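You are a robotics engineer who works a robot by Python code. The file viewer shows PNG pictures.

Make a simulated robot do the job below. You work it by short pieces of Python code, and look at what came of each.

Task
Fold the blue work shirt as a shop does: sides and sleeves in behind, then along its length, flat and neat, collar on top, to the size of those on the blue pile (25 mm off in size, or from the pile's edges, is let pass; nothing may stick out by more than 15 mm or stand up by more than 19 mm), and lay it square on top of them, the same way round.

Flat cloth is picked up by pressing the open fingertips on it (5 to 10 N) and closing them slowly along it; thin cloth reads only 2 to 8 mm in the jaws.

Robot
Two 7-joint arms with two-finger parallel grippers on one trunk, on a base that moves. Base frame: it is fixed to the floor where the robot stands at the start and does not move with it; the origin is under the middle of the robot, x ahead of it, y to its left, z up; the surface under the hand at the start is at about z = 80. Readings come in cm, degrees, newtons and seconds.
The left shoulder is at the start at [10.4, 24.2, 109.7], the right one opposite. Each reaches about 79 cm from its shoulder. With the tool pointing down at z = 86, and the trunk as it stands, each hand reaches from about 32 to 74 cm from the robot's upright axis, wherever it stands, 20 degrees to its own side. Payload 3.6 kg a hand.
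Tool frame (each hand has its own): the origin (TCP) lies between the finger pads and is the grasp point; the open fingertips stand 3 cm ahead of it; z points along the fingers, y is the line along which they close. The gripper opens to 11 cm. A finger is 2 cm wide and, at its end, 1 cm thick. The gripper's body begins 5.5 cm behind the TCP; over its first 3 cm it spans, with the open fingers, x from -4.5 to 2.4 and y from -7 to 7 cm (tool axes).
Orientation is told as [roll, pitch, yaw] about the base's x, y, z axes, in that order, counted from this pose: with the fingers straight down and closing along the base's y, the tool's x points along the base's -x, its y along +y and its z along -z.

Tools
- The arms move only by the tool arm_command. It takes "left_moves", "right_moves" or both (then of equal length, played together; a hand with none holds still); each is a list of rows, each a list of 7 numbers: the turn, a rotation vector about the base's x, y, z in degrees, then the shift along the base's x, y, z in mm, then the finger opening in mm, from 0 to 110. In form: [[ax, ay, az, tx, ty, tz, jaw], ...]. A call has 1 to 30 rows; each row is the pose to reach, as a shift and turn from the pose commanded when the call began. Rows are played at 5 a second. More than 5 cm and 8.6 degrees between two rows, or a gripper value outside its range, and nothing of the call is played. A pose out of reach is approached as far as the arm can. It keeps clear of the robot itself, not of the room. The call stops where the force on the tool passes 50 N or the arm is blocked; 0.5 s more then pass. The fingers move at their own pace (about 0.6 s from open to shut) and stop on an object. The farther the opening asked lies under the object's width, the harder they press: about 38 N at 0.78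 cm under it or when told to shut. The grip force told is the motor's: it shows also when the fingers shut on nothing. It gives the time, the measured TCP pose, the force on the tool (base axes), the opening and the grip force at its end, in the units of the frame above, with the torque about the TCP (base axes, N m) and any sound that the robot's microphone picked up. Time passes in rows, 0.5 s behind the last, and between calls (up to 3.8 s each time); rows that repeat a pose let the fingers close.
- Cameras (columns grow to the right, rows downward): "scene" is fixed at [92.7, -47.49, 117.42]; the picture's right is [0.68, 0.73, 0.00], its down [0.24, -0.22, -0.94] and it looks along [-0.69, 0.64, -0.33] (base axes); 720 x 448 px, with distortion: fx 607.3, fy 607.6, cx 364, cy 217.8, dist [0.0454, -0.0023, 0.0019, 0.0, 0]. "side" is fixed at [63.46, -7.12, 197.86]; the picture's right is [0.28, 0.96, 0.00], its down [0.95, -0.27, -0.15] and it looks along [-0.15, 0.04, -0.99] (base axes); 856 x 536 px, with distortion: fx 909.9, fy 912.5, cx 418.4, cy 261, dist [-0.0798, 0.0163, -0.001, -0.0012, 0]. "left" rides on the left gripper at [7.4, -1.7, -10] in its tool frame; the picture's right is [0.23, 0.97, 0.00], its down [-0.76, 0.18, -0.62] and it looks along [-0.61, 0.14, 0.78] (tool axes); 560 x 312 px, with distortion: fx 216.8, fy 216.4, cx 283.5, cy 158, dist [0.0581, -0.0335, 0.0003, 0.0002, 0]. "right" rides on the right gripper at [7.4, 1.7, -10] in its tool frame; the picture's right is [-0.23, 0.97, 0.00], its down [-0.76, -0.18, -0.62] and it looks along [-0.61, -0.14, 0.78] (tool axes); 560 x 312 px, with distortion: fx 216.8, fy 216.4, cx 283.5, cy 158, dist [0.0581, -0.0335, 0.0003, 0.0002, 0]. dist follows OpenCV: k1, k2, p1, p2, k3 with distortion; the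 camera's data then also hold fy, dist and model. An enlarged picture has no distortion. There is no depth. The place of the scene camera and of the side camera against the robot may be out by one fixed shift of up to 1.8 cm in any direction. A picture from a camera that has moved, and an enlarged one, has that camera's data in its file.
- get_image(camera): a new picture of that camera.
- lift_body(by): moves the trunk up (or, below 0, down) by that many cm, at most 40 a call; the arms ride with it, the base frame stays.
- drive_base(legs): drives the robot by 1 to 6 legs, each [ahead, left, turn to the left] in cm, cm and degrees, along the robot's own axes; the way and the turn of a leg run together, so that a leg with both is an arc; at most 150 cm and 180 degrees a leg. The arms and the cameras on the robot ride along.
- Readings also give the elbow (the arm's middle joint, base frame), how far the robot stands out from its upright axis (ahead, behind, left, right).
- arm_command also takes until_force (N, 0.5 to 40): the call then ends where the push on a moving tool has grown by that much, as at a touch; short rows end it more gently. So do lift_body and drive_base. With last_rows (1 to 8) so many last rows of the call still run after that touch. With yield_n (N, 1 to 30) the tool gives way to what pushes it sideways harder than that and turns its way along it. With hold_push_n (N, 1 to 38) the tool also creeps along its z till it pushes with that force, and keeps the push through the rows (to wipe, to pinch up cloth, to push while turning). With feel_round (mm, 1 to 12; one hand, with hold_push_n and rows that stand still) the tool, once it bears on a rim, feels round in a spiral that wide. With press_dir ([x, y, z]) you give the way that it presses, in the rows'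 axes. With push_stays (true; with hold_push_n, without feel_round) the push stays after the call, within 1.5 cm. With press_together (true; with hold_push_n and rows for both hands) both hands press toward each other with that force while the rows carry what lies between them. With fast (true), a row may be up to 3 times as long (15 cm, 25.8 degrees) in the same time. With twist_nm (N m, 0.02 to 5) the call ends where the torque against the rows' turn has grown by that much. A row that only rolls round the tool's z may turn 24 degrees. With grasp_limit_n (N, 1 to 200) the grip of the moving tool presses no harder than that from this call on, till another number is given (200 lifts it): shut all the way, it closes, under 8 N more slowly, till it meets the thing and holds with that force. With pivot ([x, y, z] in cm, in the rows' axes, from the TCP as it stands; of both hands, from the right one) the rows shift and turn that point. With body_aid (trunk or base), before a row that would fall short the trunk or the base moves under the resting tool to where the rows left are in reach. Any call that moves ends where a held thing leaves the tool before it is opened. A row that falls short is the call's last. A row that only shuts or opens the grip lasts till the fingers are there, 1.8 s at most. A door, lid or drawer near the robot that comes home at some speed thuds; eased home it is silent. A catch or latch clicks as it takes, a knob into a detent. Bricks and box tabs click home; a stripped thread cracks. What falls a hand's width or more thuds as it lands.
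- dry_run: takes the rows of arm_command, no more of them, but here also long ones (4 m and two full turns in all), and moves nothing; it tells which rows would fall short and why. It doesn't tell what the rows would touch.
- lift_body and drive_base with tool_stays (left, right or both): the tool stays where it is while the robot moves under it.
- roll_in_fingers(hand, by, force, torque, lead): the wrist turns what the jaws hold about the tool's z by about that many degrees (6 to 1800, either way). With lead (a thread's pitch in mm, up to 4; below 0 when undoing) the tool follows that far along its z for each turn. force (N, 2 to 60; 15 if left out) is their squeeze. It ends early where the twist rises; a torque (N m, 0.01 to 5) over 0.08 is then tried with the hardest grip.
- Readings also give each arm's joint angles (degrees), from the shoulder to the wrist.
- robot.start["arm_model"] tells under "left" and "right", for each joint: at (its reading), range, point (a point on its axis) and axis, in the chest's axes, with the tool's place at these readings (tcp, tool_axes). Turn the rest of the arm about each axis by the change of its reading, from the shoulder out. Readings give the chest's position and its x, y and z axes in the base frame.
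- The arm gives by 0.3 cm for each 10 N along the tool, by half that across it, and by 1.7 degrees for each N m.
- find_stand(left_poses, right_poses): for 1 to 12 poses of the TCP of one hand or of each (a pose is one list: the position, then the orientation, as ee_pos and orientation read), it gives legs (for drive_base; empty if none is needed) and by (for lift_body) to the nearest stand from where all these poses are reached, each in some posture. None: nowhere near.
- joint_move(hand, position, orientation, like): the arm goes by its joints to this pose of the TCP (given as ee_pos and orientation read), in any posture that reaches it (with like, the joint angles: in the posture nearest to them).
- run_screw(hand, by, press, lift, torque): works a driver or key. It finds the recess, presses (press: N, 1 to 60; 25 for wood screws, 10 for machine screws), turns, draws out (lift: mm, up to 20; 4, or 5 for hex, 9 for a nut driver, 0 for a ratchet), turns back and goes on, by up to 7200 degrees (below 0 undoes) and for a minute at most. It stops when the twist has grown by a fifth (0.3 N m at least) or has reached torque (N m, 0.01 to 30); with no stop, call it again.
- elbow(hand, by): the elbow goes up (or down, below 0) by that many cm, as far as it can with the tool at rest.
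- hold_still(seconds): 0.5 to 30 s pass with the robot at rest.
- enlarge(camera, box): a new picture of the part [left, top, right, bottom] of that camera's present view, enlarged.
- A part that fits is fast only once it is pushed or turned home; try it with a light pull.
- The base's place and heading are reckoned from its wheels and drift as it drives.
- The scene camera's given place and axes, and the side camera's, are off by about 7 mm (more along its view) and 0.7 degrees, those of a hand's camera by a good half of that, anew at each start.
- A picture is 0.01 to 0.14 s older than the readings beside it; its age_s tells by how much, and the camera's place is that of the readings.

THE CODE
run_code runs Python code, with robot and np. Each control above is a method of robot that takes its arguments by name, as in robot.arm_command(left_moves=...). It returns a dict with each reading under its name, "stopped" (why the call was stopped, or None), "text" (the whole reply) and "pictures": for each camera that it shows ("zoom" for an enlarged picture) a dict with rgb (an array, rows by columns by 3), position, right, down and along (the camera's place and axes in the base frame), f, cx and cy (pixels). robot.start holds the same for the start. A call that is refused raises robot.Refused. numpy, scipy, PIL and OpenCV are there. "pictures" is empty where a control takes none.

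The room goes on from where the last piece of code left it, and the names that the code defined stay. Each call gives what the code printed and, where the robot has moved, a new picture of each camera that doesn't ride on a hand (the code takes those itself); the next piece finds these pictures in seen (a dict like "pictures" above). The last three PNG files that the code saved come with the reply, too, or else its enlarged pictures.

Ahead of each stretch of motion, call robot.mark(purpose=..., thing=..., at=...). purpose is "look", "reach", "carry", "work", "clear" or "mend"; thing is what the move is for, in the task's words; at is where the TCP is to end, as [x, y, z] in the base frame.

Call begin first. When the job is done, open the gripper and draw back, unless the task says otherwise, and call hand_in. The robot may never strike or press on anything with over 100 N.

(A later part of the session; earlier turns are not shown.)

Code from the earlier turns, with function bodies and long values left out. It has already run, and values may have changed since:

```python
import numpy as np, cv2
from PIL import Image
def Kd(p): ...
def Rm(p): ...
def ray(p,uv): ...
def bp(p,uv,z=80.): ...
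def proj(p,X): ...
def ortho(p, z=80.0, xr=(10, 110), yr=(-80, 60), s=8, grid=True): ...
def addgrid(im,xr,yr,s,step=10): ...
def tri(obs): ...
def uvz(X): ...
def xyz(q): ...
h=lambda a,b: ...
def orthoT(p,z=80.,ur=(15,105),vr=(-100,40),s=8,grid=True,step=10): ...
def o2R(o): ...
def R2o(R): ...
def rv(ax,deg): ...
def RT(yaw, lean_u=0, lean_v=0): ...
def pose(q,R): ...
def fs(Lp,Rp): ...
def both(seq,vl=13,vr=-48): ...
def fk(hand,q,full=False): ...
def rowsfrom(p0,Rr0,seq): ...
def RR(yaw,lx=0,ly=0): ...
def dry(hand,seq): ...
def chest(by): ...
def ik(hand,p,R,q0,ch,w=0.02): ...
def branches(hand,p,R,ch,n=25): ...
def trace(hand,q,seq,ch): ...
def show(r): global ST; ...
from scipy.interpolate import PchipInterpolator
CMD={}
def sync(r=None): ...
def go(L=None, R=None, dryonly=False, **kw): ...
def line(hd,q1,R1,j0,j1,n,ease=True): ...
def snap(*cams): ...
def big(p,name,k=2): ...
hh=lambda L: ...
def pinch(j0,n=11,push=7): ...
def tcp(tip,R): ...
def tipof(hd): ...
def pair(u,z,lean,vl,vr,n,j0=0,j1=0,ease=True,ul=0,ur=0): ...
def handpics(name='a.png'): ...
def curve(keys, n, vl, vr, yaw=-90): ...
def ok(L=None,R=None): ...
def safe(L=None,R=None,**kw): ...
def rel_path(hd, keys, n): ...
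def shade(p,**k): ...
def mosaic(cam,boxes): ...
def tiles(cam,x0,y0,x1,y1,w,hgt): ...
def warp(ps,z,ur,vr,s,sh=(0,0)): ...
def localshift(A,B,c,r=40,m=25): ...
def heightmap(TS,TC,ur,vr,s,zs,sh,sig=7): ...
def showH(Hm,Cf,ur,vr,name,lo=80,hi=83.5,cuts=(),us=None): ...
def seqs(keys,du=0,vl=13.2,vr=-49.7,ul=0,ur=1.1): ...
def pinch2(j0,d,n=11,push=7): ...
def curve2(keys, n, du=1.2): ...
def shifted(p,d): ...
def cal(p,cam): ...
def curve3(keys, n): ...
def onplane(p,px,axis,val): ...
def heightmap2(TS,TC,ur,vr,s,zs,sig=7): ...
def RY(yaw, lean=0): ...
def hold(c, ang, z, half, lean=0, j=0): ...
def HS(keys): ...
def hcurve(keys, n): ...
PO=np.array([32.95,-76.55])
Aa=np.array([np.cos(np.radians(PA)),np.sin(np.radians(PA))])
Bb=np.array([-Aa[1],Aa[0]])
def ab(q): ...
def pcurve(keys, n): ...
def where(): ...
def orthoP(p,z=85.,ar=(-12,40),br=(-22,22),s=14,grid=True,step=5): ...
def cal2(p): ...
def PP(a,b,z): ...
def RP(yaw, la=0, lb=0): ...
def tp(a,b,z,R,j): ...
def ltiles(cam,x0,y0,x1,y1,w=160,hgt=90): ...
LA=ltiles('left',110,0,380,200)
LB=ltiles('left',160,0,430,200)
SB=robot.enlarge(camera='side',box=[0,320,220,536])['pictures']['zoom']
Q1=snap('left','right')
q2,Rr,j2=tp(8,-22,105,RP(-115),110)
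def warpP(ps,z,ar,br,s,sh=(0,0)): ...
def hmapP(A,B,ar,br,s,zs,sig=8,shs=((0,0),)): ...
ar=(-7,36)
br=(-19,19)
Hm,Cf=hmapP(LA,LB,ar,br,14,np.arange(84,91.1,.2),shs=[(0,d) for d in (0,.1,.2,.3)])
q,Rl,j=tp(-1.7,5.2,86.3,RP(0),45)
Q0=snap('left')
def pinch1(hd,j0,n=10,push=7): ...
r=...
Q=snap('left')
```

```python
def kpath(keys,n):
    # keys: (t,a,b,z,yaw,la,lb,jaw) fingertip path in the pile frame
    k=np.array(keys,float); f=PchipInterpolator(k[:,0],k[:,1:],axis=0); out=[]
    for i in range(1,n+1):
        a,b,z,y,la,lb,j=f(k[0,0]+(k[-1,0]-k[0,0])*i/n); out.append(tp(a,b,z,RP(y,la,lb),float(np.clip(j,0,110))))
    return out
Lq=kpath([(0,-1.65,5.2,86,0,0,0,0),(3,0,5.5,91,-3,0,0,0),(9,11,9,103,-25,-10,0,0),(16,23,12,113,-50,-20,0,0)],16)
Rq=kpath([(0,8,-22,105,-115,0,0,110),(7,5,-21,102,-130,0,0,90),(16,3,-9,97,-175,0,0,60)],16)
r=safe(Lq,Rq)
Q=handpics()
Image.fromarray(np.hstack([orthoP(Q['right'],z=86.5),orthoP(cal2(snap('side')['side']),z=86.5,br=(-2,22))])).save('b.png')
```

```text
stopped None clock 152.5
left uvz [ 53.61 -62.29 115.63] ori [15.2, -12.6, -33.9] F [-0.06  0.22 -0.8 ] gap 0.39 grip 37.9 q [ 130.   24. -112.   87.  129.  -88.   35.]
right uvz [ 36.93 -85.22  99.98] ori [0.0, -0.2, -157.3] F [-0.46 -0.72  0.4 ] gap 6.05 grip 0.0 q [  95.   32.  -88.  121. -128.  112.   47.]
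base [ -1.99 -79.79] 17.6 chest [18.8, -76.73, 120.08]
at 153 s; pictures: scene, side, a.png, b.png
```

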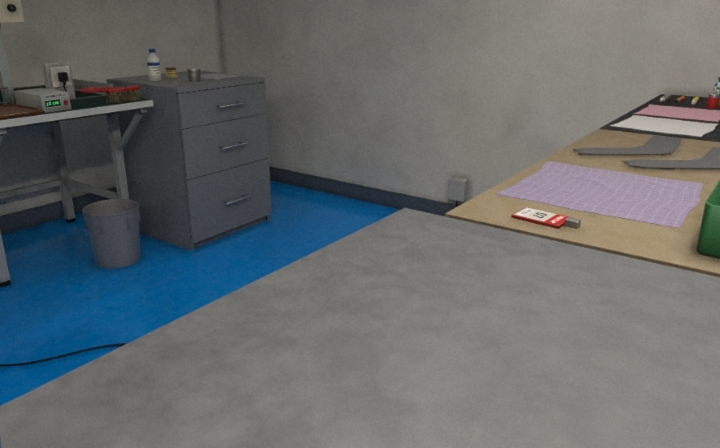

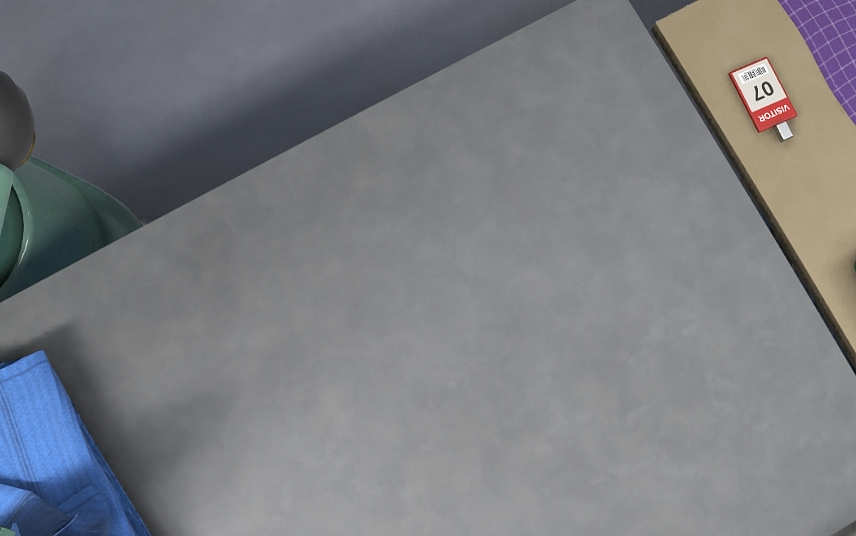

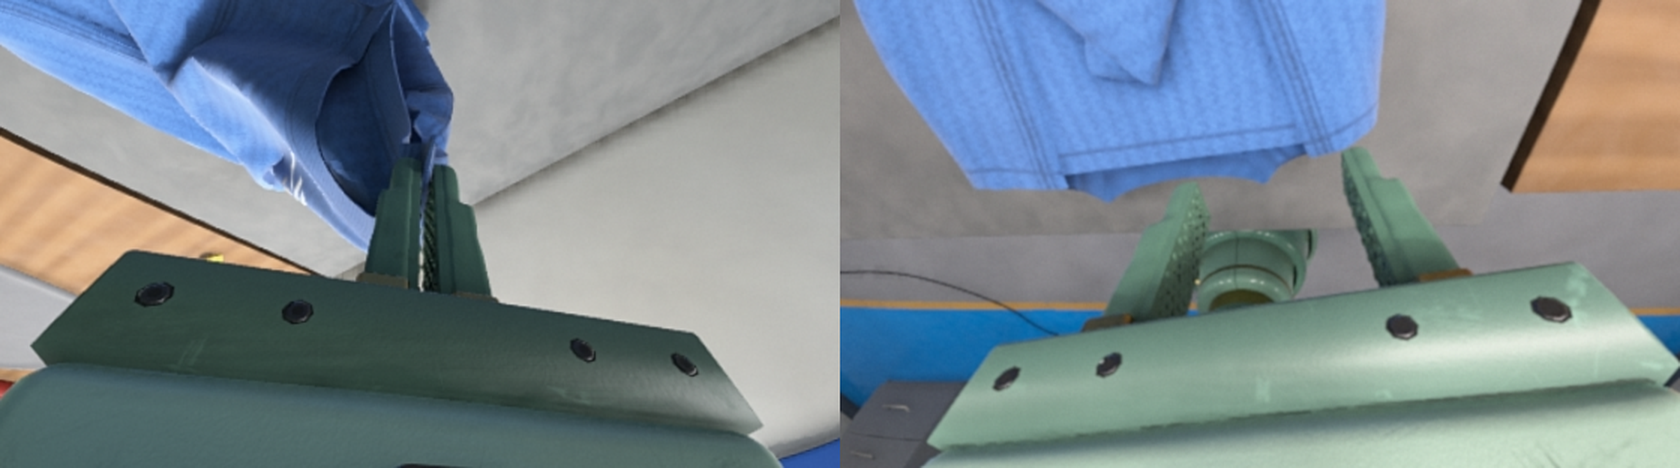

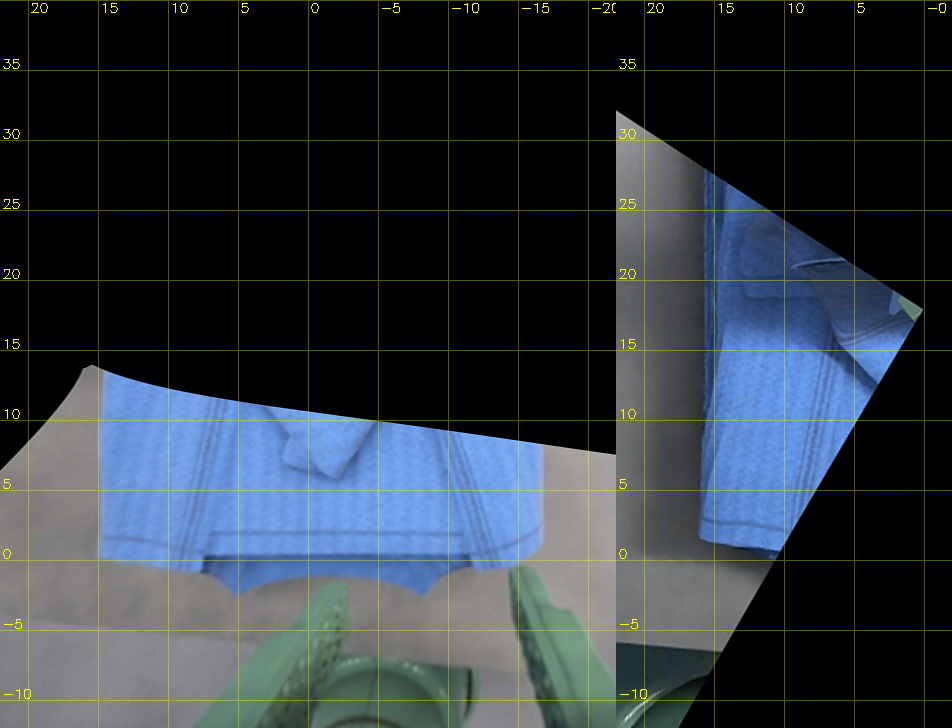

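```python
Rq=kpath([(0,3,-9,97,-175,0,0,60),(5,2.6,4,93.5,-179,0,0,50),(8,2.6,9.3,89.5,-179,0,0,45),(11,2.6,9.8,86.7,-179,0,0,45)],11)
robot.mark(purpose='mend',thing='blue work shirt: hem corner',at=[float(a) for a in xyz(Rq[-1][0])])
r=safe(None,Rq)
if r and not r['stopped']:
    r=go(None,[Rq[-1]]*6,hold_push_n=7)
    print(ab(tipof('right')),tipof('right')[2])
    if ST['right_contact_force'][2]>4: r=pinch1('right',45,9,7)
Q=handpics()
```

```text
stopped None clock 155.5
left uvz [ 53.59 -62.3  115.62] ori [15.2, -12.6, -33.9] F [-0.33 -0.13 -0.3 ] gap 0.39 grip 38.2 q [ 130.   24. -112.   87.  129.  -88.   35.]
right uvz [ 34.6  -66.54  89.63] ori [-0.2, -0.2, -161.3] F [-0.57 -0.29  0.3 ] gap 4.54 grip 0.0 q [  83.   -3.  -95.   89. -137.  103.   60.]
base [ -1.99 -79.79] 17.6 chest [18.79, -76.73, 120.08]
stopped None clock 156.8
left uvz [ 53.56 -62.32 115.63] ori [15.2, -12.6, -33.9] F [-0.33 -0.13 -0.5 ] gap 0.39 grip 38.7 q [ 130.   24. -112.   87.  129.  -88.   35.]
right uvz [ 34.6  -66.54  88.99] ori [-0.3, -0.1, -161.3] F [-1.25 -2.09  6.9 ] gap 4.54 grip 0.0 q [  82.   -3.  -95.   88. -138.  102.   60.]
base [ -1.99 -79.8 ] 17.6 chest [18.76, -76.77, 120.09]
[2.69 9.8 ] 85.99004569245521
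stopped None clock 165.4
left uvz [ 53.55 -62.29 115.65] ori [15.2, -12.7, -33.9] F [-0.04 -0.2  -0.6 ] gap 0.39 grip 37.9 q [ 130.   24. -112.   87.  129.  -88.   35.]
right uvz [ 34.54 -66.47  88.98] ori [-0.4, -0.2, -161.1] F [-0.31  0.98  6.9 ] gap 0.56 grip 7.0 q [  82.   -3.  -95.   88. -137.  102.   60.]
base [ -1.99 -79.79] 17.6 chest [18.74, -76.74, 120.09]
at 165 s; pictures: scene, side, a.png
```

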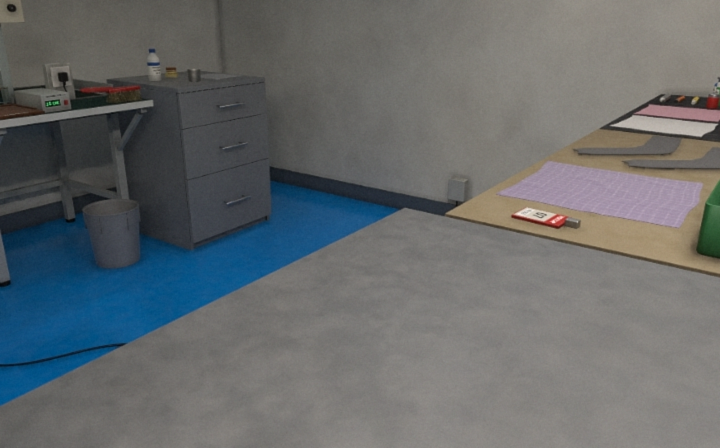

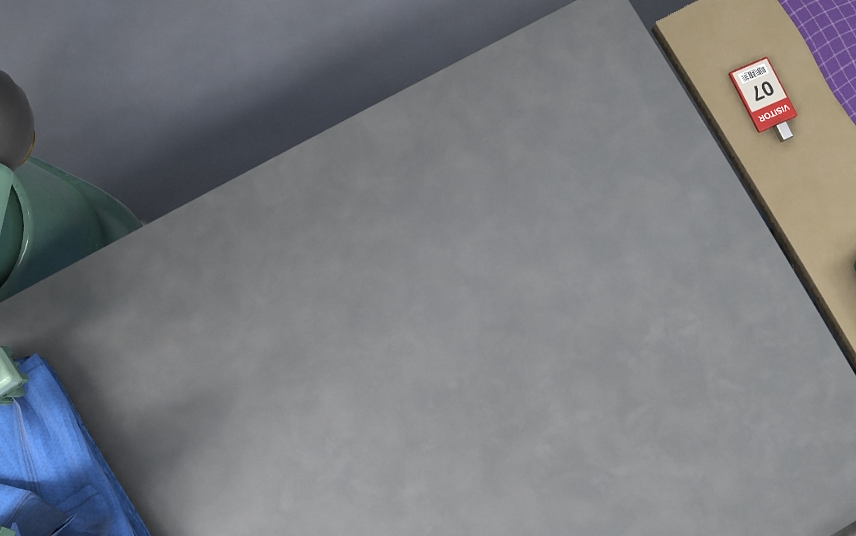

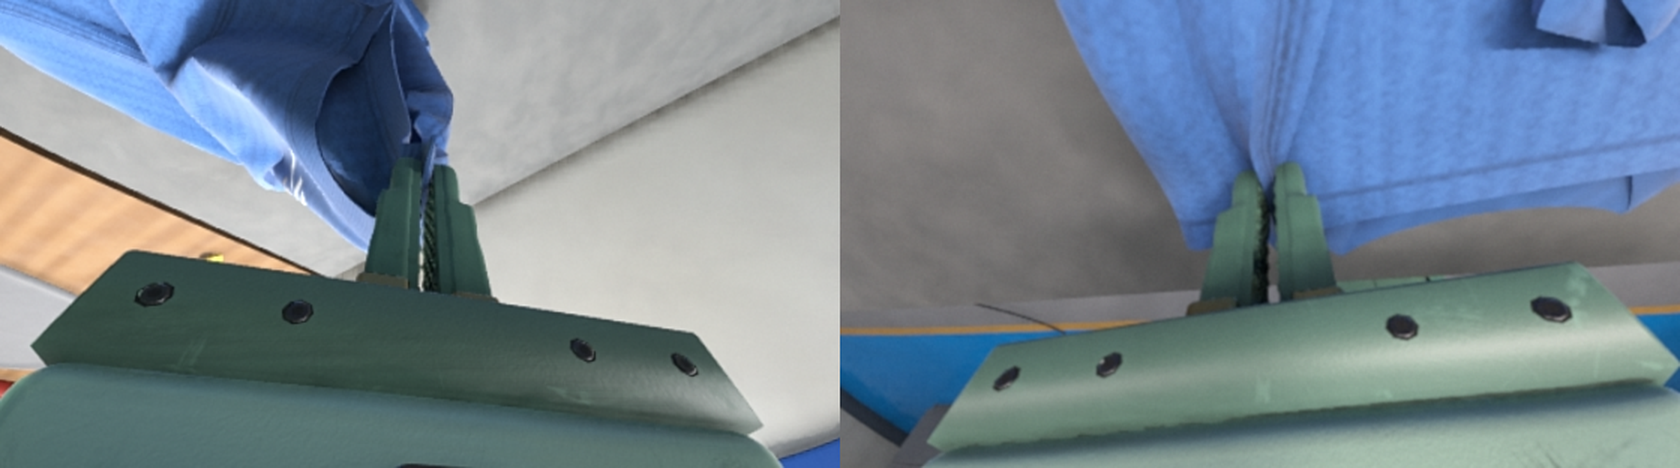

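```python
Lq=kpath([(0,23,12,113,-50,-20,0,0),(5,22.5,13,115,-52,-20,0,0),(13,17,20,124,-70,-20,0,0),(20,11,28.5,130.5,-86,-22,0,0),(24,9.5,31.6,132,-90,-22,0,0)],24)
Rq=kpath([(0,2.65,9.8,86,-179,0,0,0),(3,3,9.3,91,-176,0,0,0),(7,4.5,4,103,-160,-3,0,0),(13,6.5,-12,118.5,-127,-12,0,0),(20,9,-27.5,130,-96,-21,0,0),(24,9.5,-31.4,132,-90,-22,0,0)],24)
robot.mark(purpose='mend',thing='blue work shirt: hang it out',at=[float(a) for a in xyz(Lq[-1][0])])
r=safe(Lq,Rq)
Q=handpics()
```

```text
stopped None clock 170.6
left uvz [ 37.97 -44.21 134.55] ori [21.8, 0.2, -72.1] F [-0.17 -1.29 -1.  ] gap 0.39 grip 38.0 q [ 156.   54. -105.   97.  158. -128.   -1.]
right uvz [  44.58 -106.92  134.47] ori [22.2, 0.0, -72.5] F [-0.56  0.73  1.6 ] gap 0.53 grip 5.2 q [ 153.   55. -102.   96. -117.  130.  -96.]
base [ -1.99 -79.79] 17.6 chest [18.67, -76.76, 120.38]
at 171 s; pictures: scene, side, a.png
```

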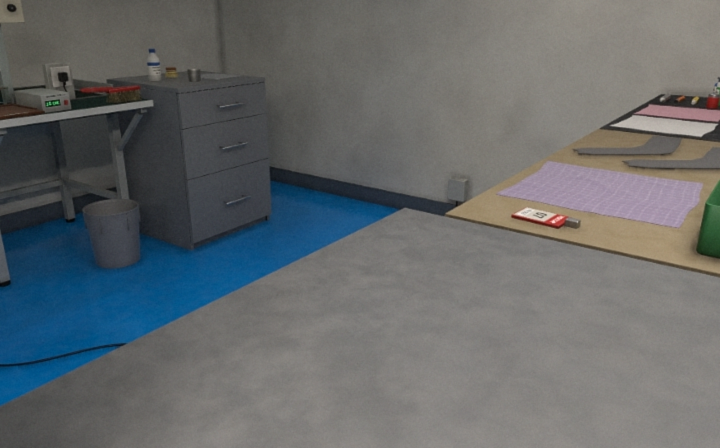

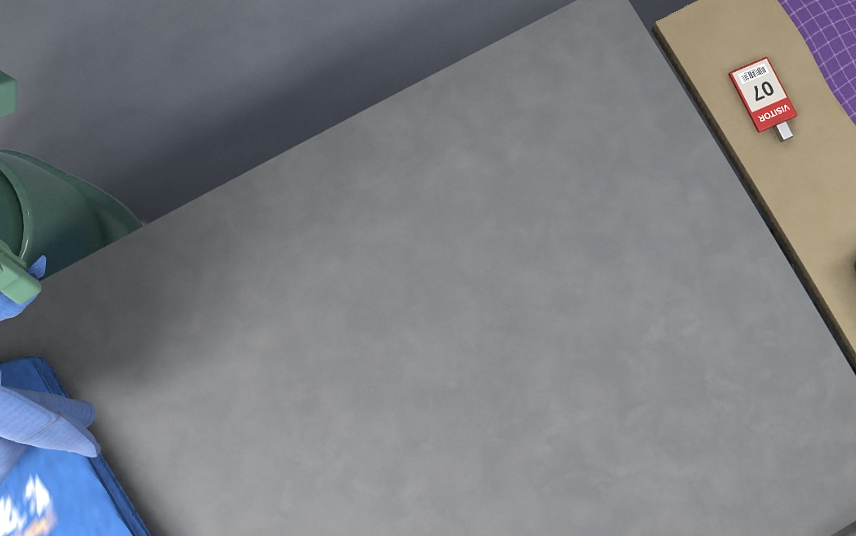

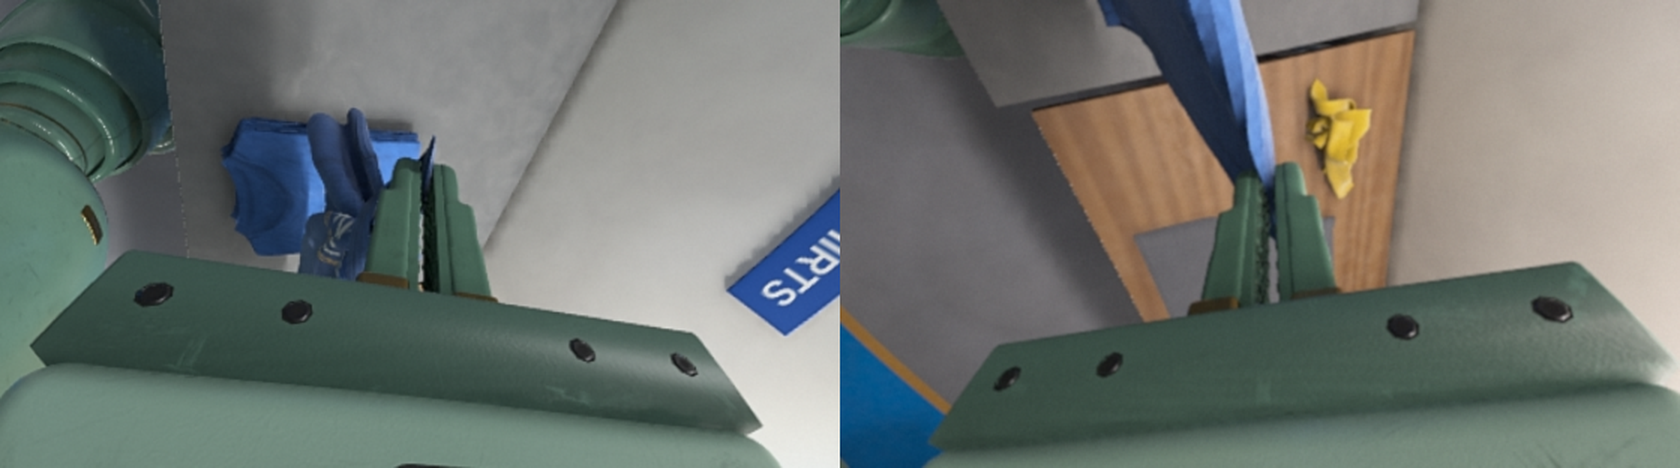

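```python
robot.mark(purpose='mend',thing='blue work shirt: back to the table',at=[float(a) for a in xyz((27,13,134))])
r=robot.drive_base(legs=[[-11.9,62.0,-5.8]]); show(r); sync()
print(tipof('left'),tipof('right'))
Q=handpics()
```

```text
stopped None clock 176.0
left uvz [ 27.01  12.96 134.57] ori [21.7, 0.1, -78.3] F [-0.29 -1.37 -0.3 ] gap 0.39 grip 37.7 q [ 156.   54. -105.   97.  158. -128.   -1.]
right uvz [ 26.73 -50.04 134.46] ori [22.2, -0.1, -78.9] F [-0.8   0.58  1.7 ] gap 0.53 grip 5.0 q [ 153.   55. -102.   96. -117.  130.  -96.]
base [-16.63 -17.81] 11.1 chest [-8.1, -19.72, 120.37]
[ 28.12  12.96 131.78] [ 27.86 -50.06 131.68]
at 176 s; pictures: scene, side, a.png
```

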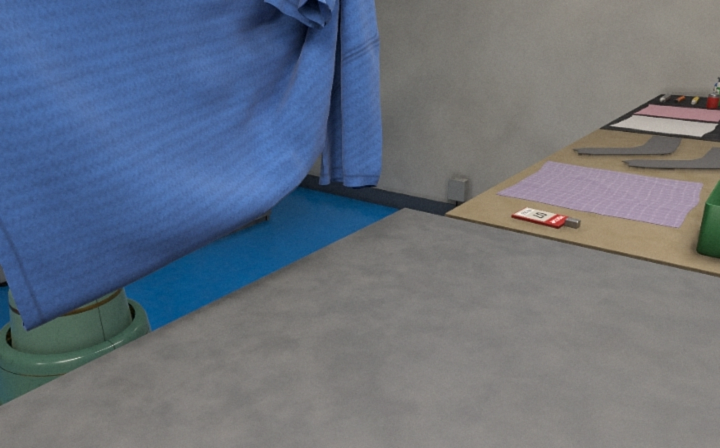

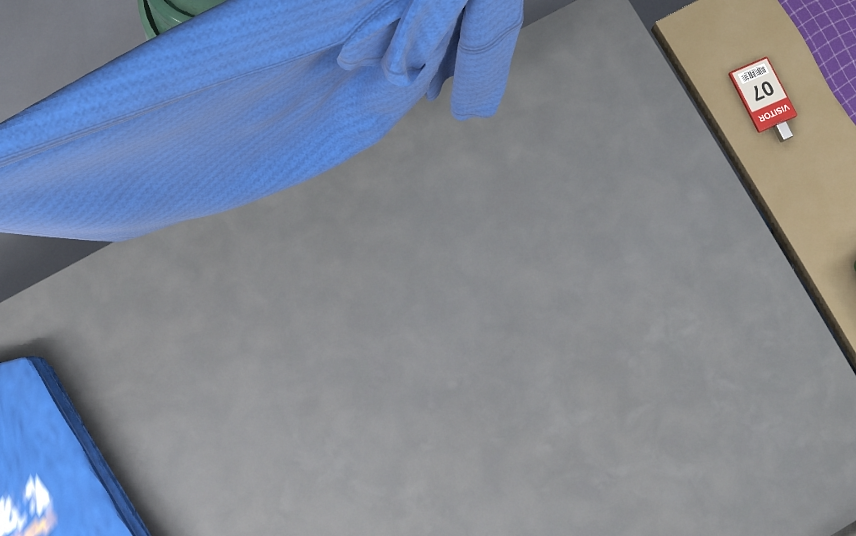

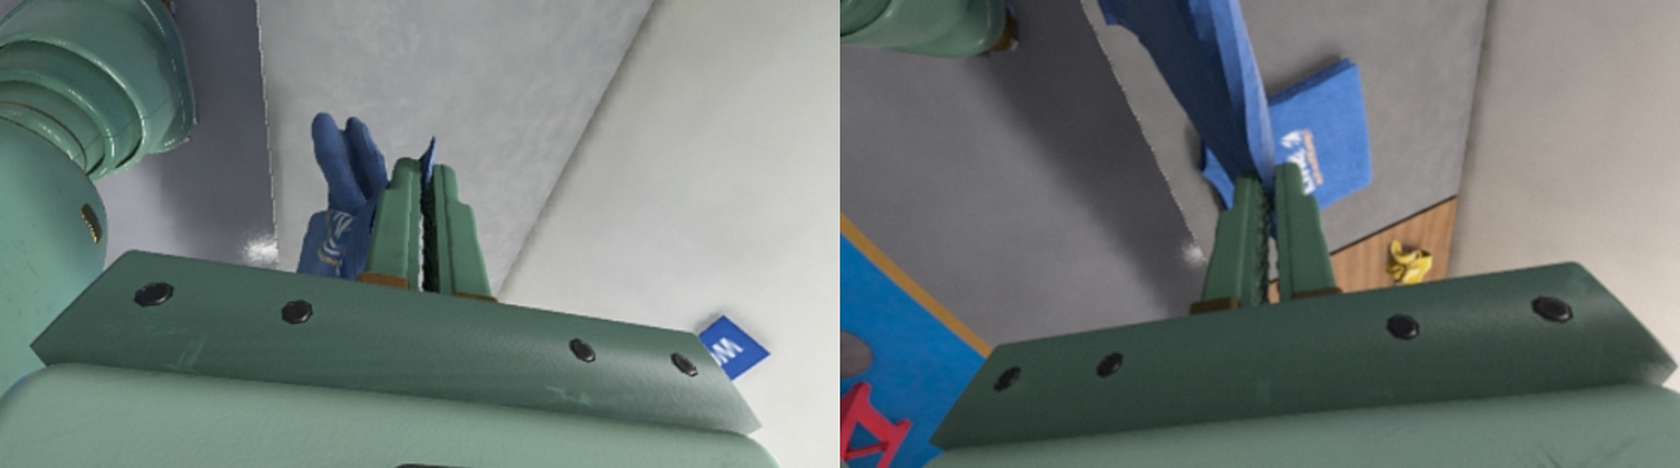

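```python
za=robot.enlarge(camera='scene',box=[170,0,470,230])['pictures']['zoom']; big(za,'a.png',1.6)
zb=robot.enlarge(camera='side',box=[280,0,560,190])['pictures']['zoom']; big(zb,'b.png',1.4)
zl=robot.enlarge(camera='left',box=[170,50,330,200])['pictures']['zoom']; big(zl,'c.png',2.2)
Qs=snap('side','scene'); sd=cal(Qs['side'],'side'); sc=cal(Qs['scene'],'scene')
for n,a,b in [('sleeve end',(376,185),(494,117)),('sleeve end2',(343,185),(453,118)),('hem corner',(27,330),(110,241)),('edge',(290,195),(378,142))]:
    X,e=tri([(sc,a),(sd,b)]); print(n,uvz(X),e)
```

```text
sleeve end [33.94  3.19 93.52] [0.14, 0.14]
sleeve end2 [31.81 -1.44 94.23] [0.32, 0.32]
hem corner [ 25.69 -43.56  89.61] [1.19, 1.19]
edge [ 30.46 -10.72  94.86] [0.33, 0.33]
at 177 s; pictures: a.png, b.png, c.png
```

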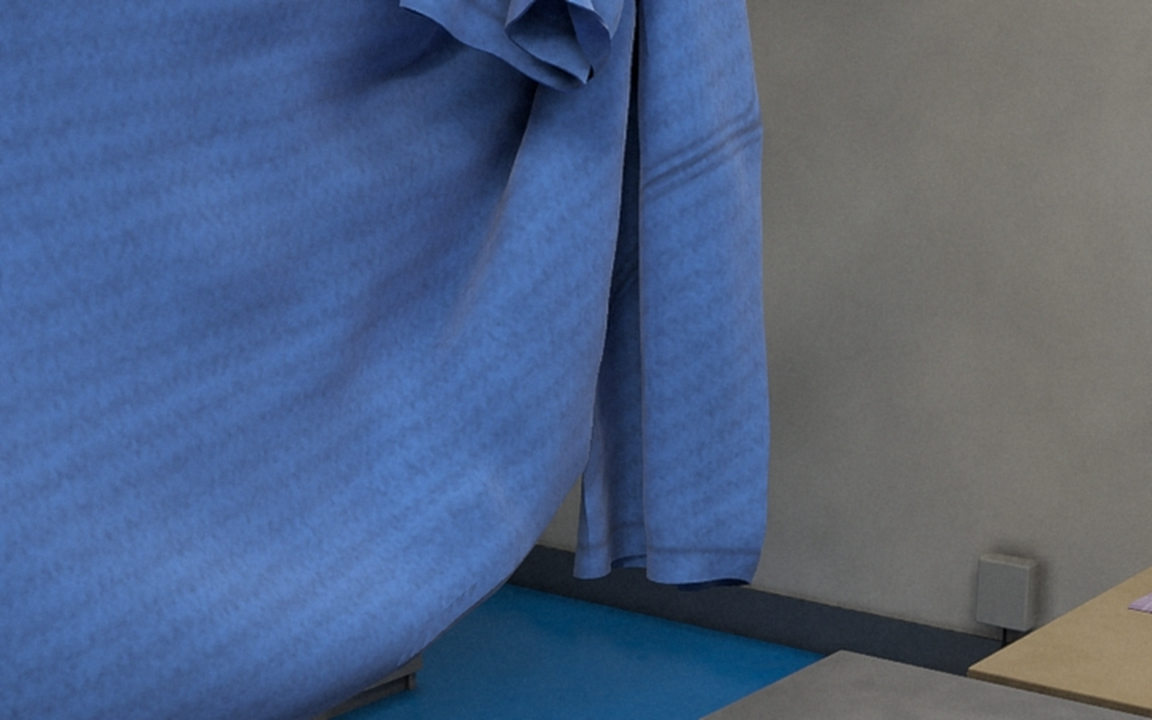

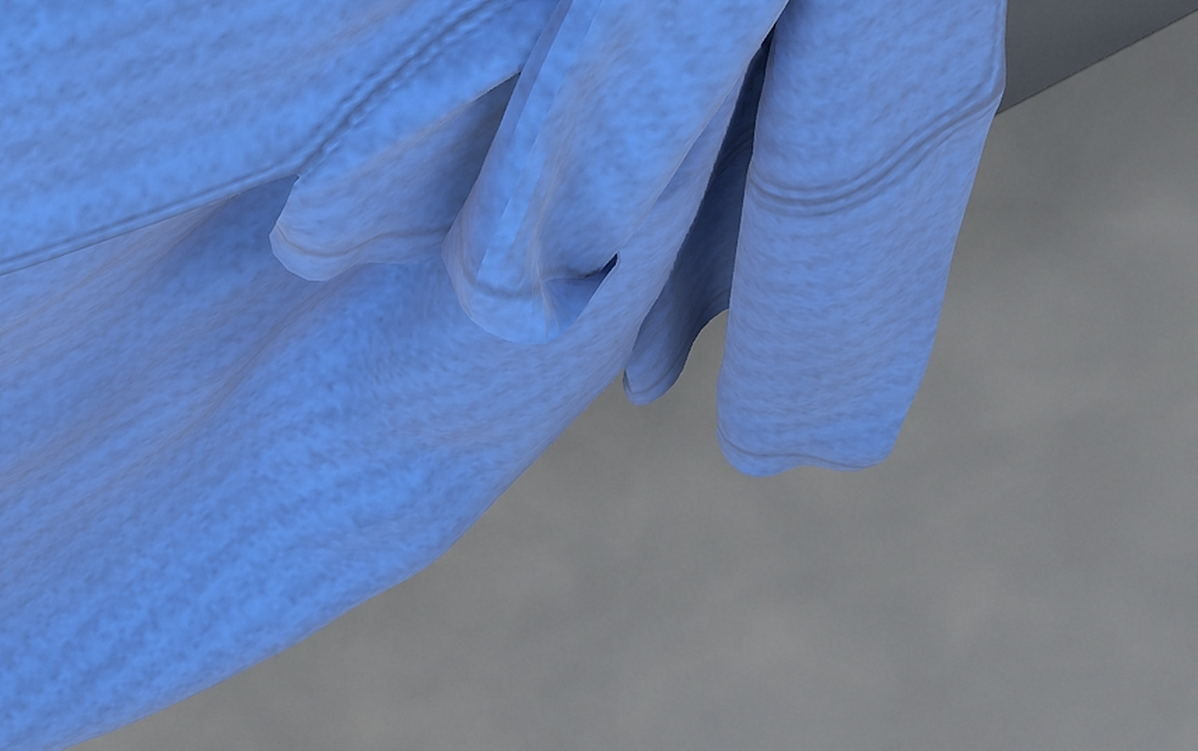

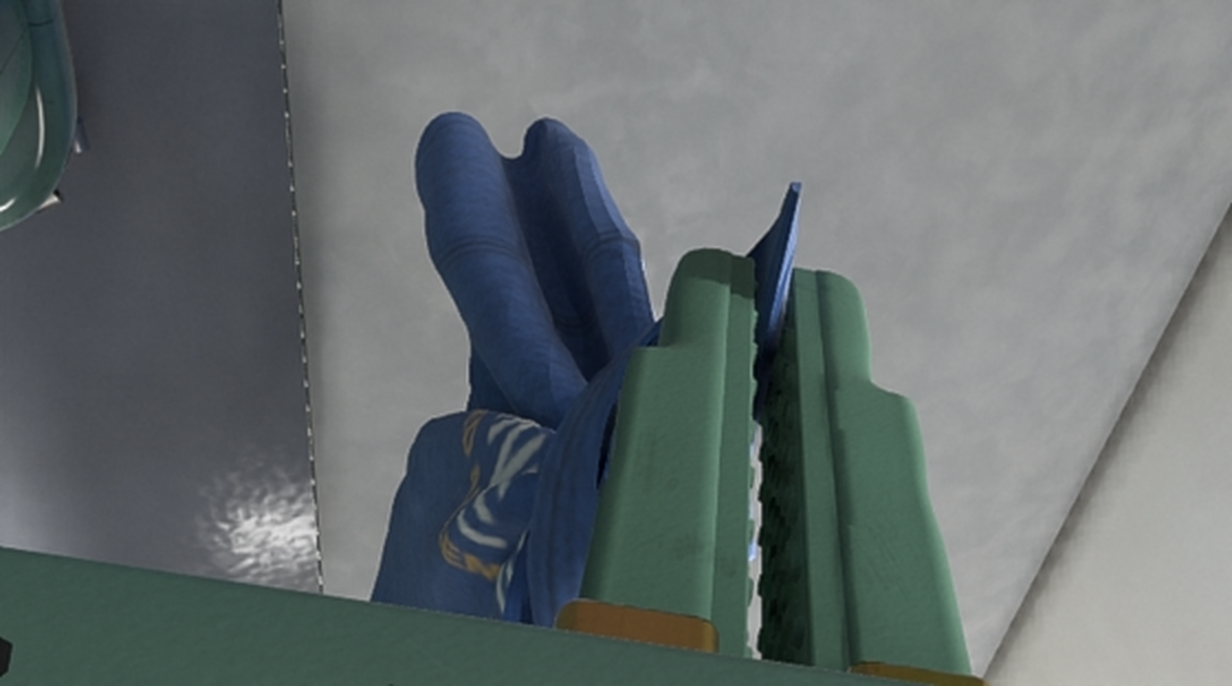

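```python
A_=cal(za,'scene'); B_=cal(zb,'side')
for n,a,b in [('seam R',(760,125),(1001,95)),('seam L',(645,190),(752,190)),('end R',(757,578),(885,462)),('end L',(648,580),(722,450)),('small flute end',(590,578),(640,403)),('far sleeve a',(585,85),(560,335)),('far sleeve b',(402,5),(272,235))]:
    X,e=tri([(A_,np.array(a)/1.6),(B_,np.array(b)/1.4)]); print(n,uvz(X),e, (proj(zl,[X])*2.2).round())
for v in [-46,-48,-50,-52]: print('hem corner',onplane(sc,(27,330),1,v))
big(Qs['scene'],'a.png',1.6)
zr=robot.enlarge(camera='right',box=[140,0,380,180])['pictures']['zoom']; big(zr,'b.png',2)
```

```text
seam R [ 31.9    6.02 113.07] [0.24, 0.24] [[620. 216.]]
seam L [ 30.33  -0.14 110.66] [0.18, 0.18] [[541. 335.]]
end R [34.01  3.21 93.57] [0.08, 0.08] [[550.  90.]]
end L [31.36 -1.16 94.05] [0.09, 0.09] [[491. 176.]]
small flute end [29.05 -2.59 94.11] [0.07, 0.07] [[443. 200.]]
far sleeve a [ 32.85  -7.04 115.08] [0.14, 0.14] [[611. 541.]]
far sleeve b [ 28.52 -12.26 117.93] [0.23, 0.23] [[506. 696.]]
hem corner [ 34.25 -46.    93.36]
hem corner [ 38.96 -48.    95.81]
hem corner [ 43.67 -50.    98.27]
hem corner [ 48.38 -52.   100.72]
at 177 s; pictures: a.png, b.png
```

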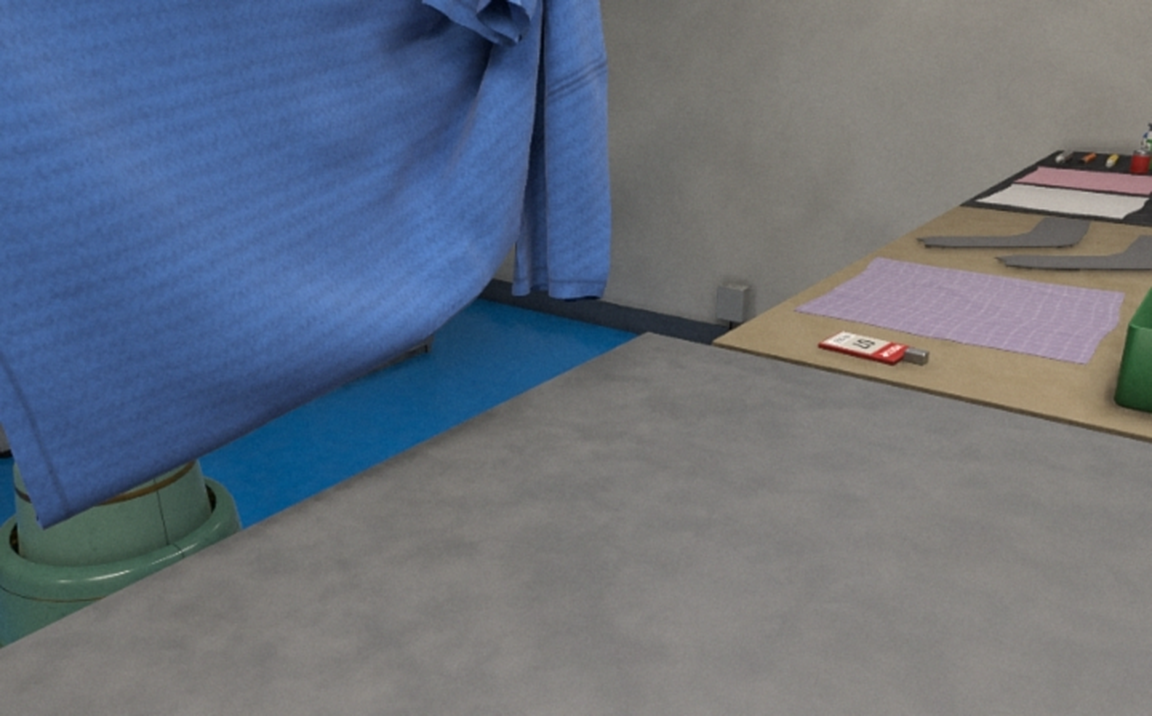

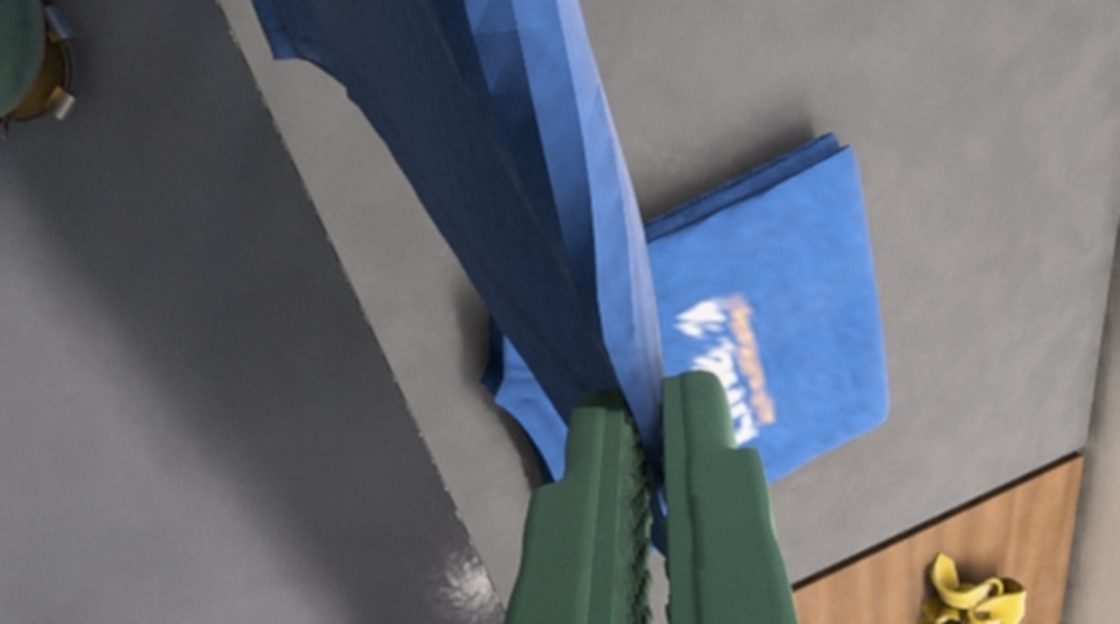

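```python
vl,vr=12.96,-50.06
Lq,Rq=curve3([(0,28.1,131.8,-22,0,vl,vr,-.25),(4,22,128.5,-21,0,vl,vr,0),(8,16.5,121,-18,0,vl,vr,0),(14,15,109,-8,0,vl,vr,0)],14)
robot.mark(purpose='mend',thing='blue work shirt: lay it on the table',at=[float(a) for a in xyz(Lq[-1][0])])
r=safe(Lq,Rq)
if r:
    Q=handpics()
    za=robot.enlarge(camera='scene',box=[170,20,420,260])['pictures']['zoom']; big(za,'b.png',1.8)
    zl=robot.enlarge(camera='left',box=[170,40,350,200])['pictures']['zoom']; big(zl,'c.png',2.2)
```

```text
stopped None clock 181.2
left uvz [ 14.63  12.89 111.88] ori [8.2, 0.0, -78.0] F [-0.13 -1.1  -0.8 ] gap 0.39 grip 37.8 q [ 140.   81. -108.  143.  146. -119.   12.]
right uvz [ 14.63 -50.15 111.95] ori [8.1, 0.1, -78.2] F [-0.26  1.18  0.7 ] gap 0.5 grip 5.6 q [ 134.   83. -102.  140. -116.  121.  -74.]
base [-16.63 -17.81] 11.1 chest [-8.1, -19.77, 120.37]
at 182 s; pictures: scene, side, a.png, b.png, c.png
```

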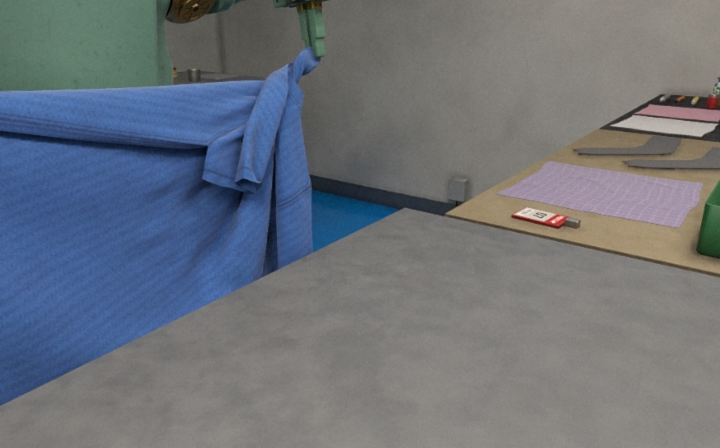

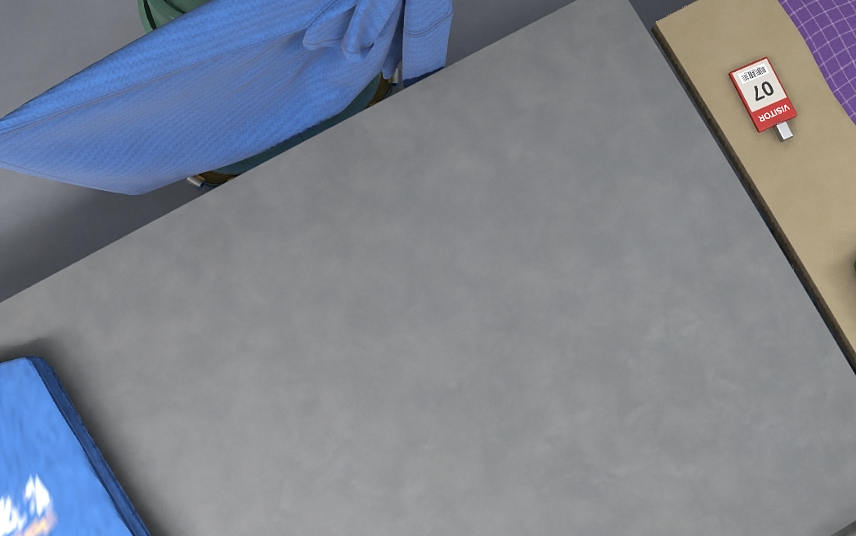

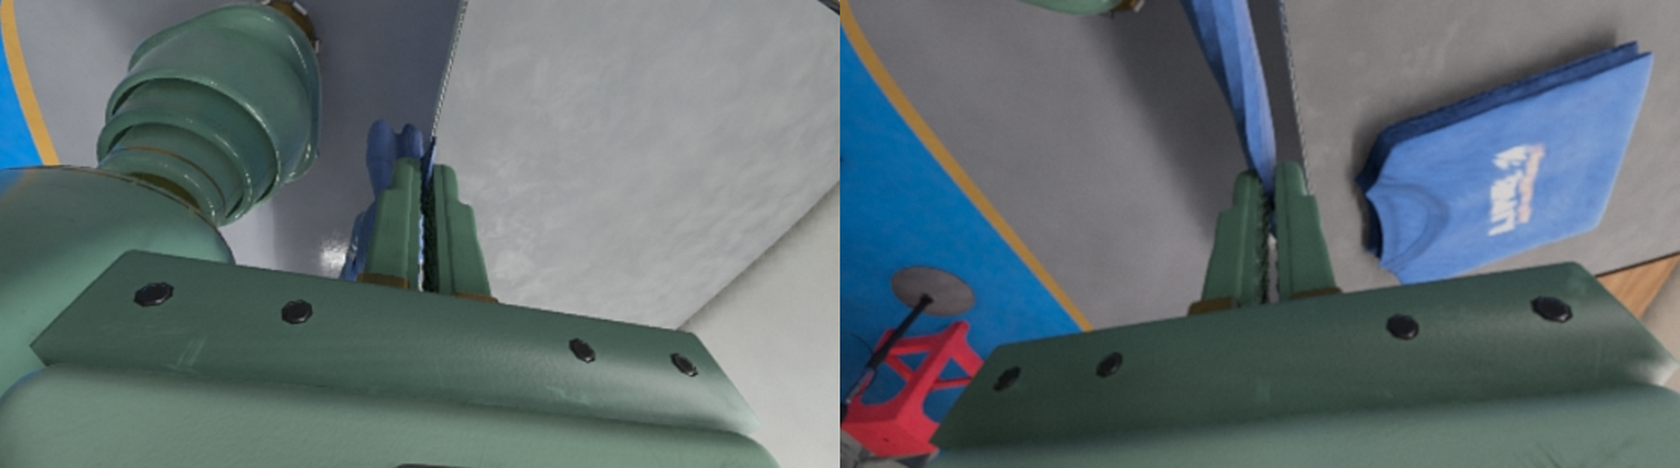

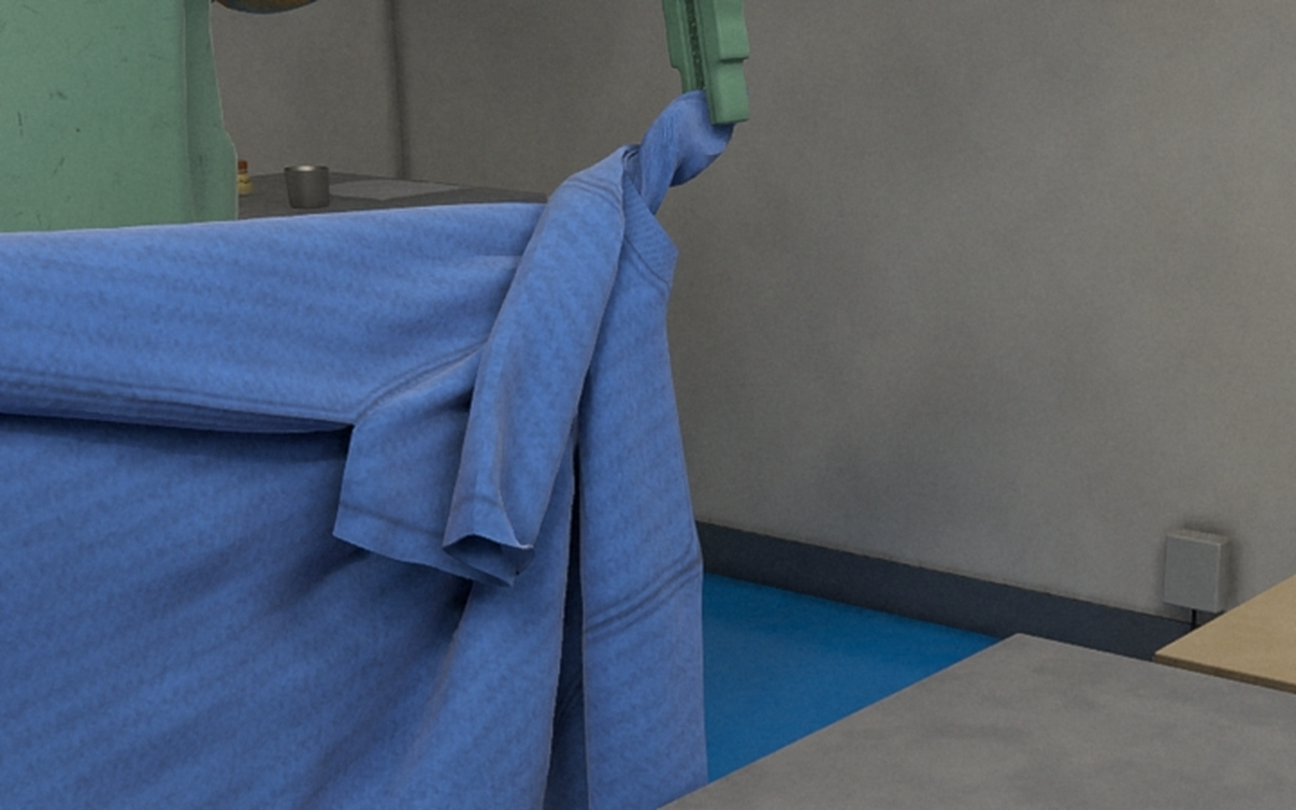

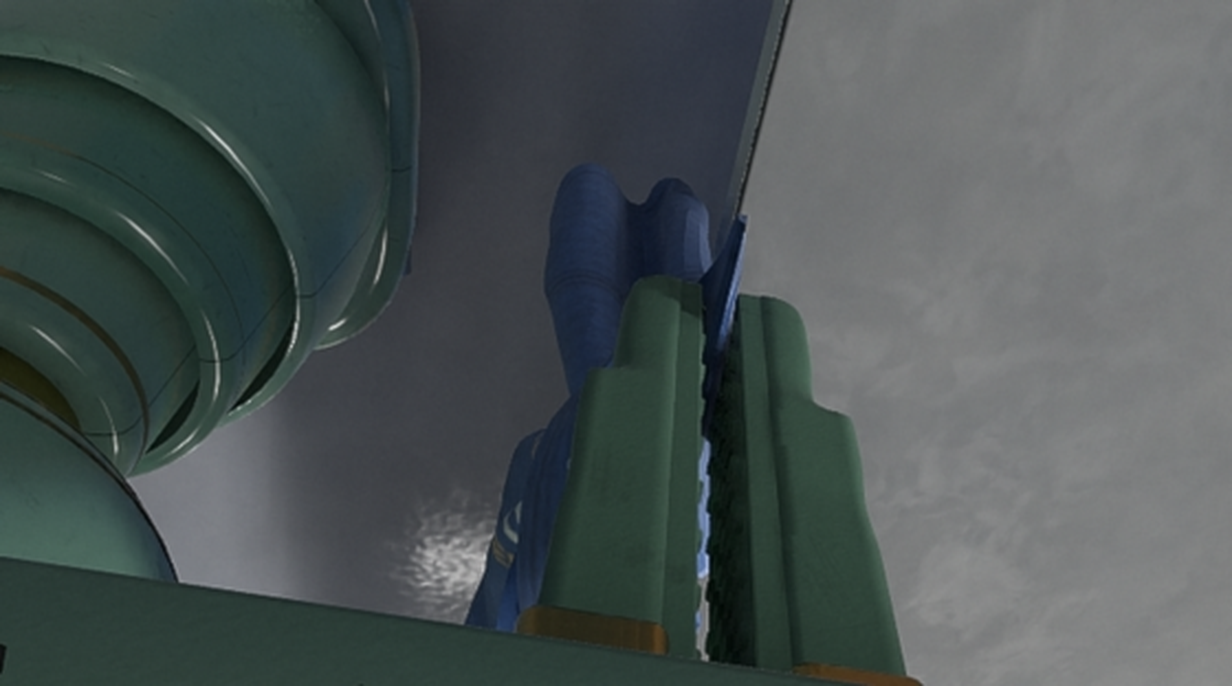

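```python
za=robot.enlarge(camera='scene',box=[245,35,345,115])['pictures']['zoom']
im=za['rgb'].astype(np.float32); im=np.clip((im-30)*1.5,0,255).astype(np.uint8)
Image.fromarray(im).resize((1296,810),Image.LANCZOS).save('a.png')
```

```text
at 182 s; pictures: a.png
```

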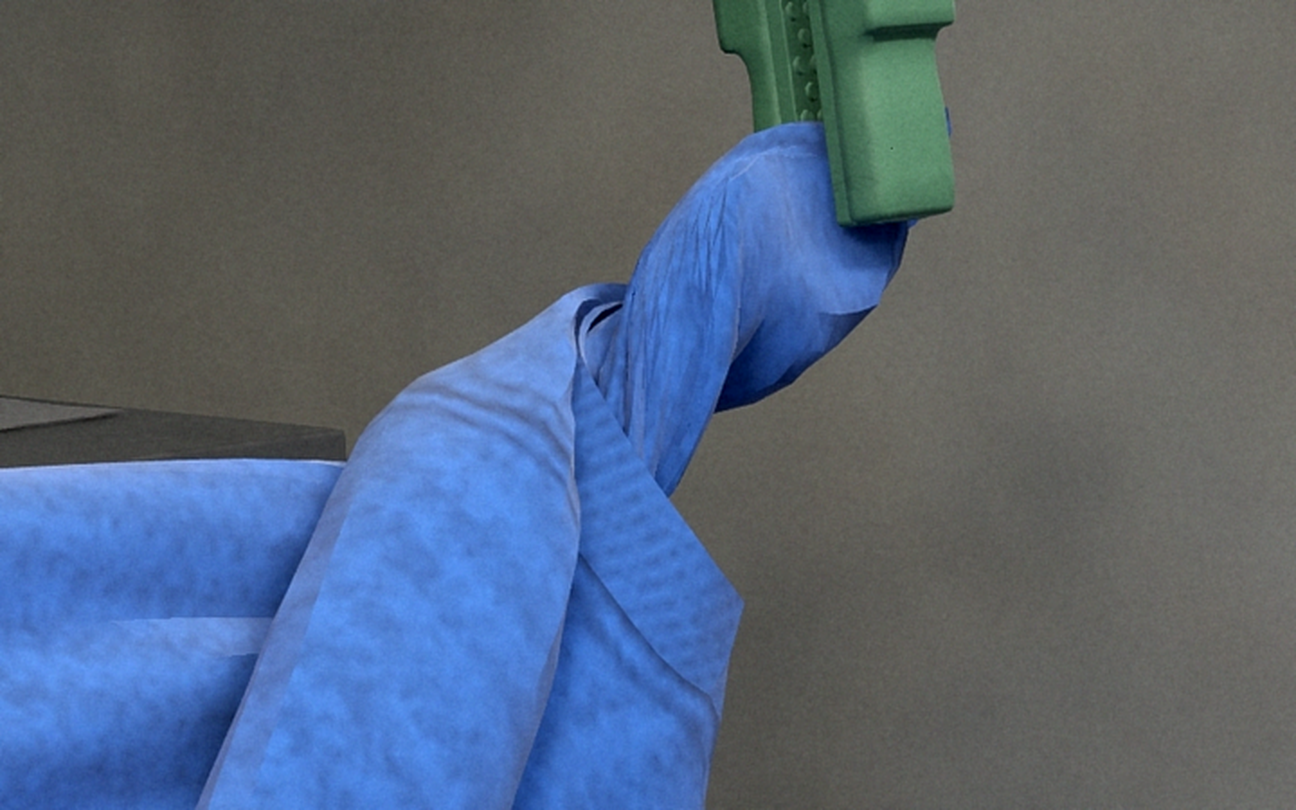

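```python
q0=uvz(CMD['left'][0]); Rl0=CMD['left'][1]; axl=-Rl0[:,2]
Lq=[(q0,rv(axl,a)@Rl0,0) for a in np.linspace(0,156,9)[1:]]
robot.mark(purpose='mend',thing='blue work shirt: untwist the collar',at=[float(a) for a in CMD['left'][0]])
r=safe(Lq,None)
if r:
    za=robot.enlarge(camera='scene',box=[170,20,420,260])['pictures']['zoom']; big(za,'b.png',1.8)
```

```text
stopped None clock 184.2
left uvz [ 14.62  12.84 111.9 ] ori [-7.3, -3.1, 78.1] F [-0.52 -3.98 -0.5 ] gap 0.36 grip 38.1 q [ 150.   80. -118.  142.  146. -116.  166.]
right uvz [ 14.63 -50.1  111.93] ori [8.1, 0.2, -78.1] F [-0.01  3.37  0.2 ] gap 0.5 grip 5.1 q [ 134.   83. -102.  140. -116.  121.  -74.]
base [-16.63 -17.81] 11.1 chest [-8.11, -19.77, 120.38]
at 184 s; pictures: scene, side, b.png
```

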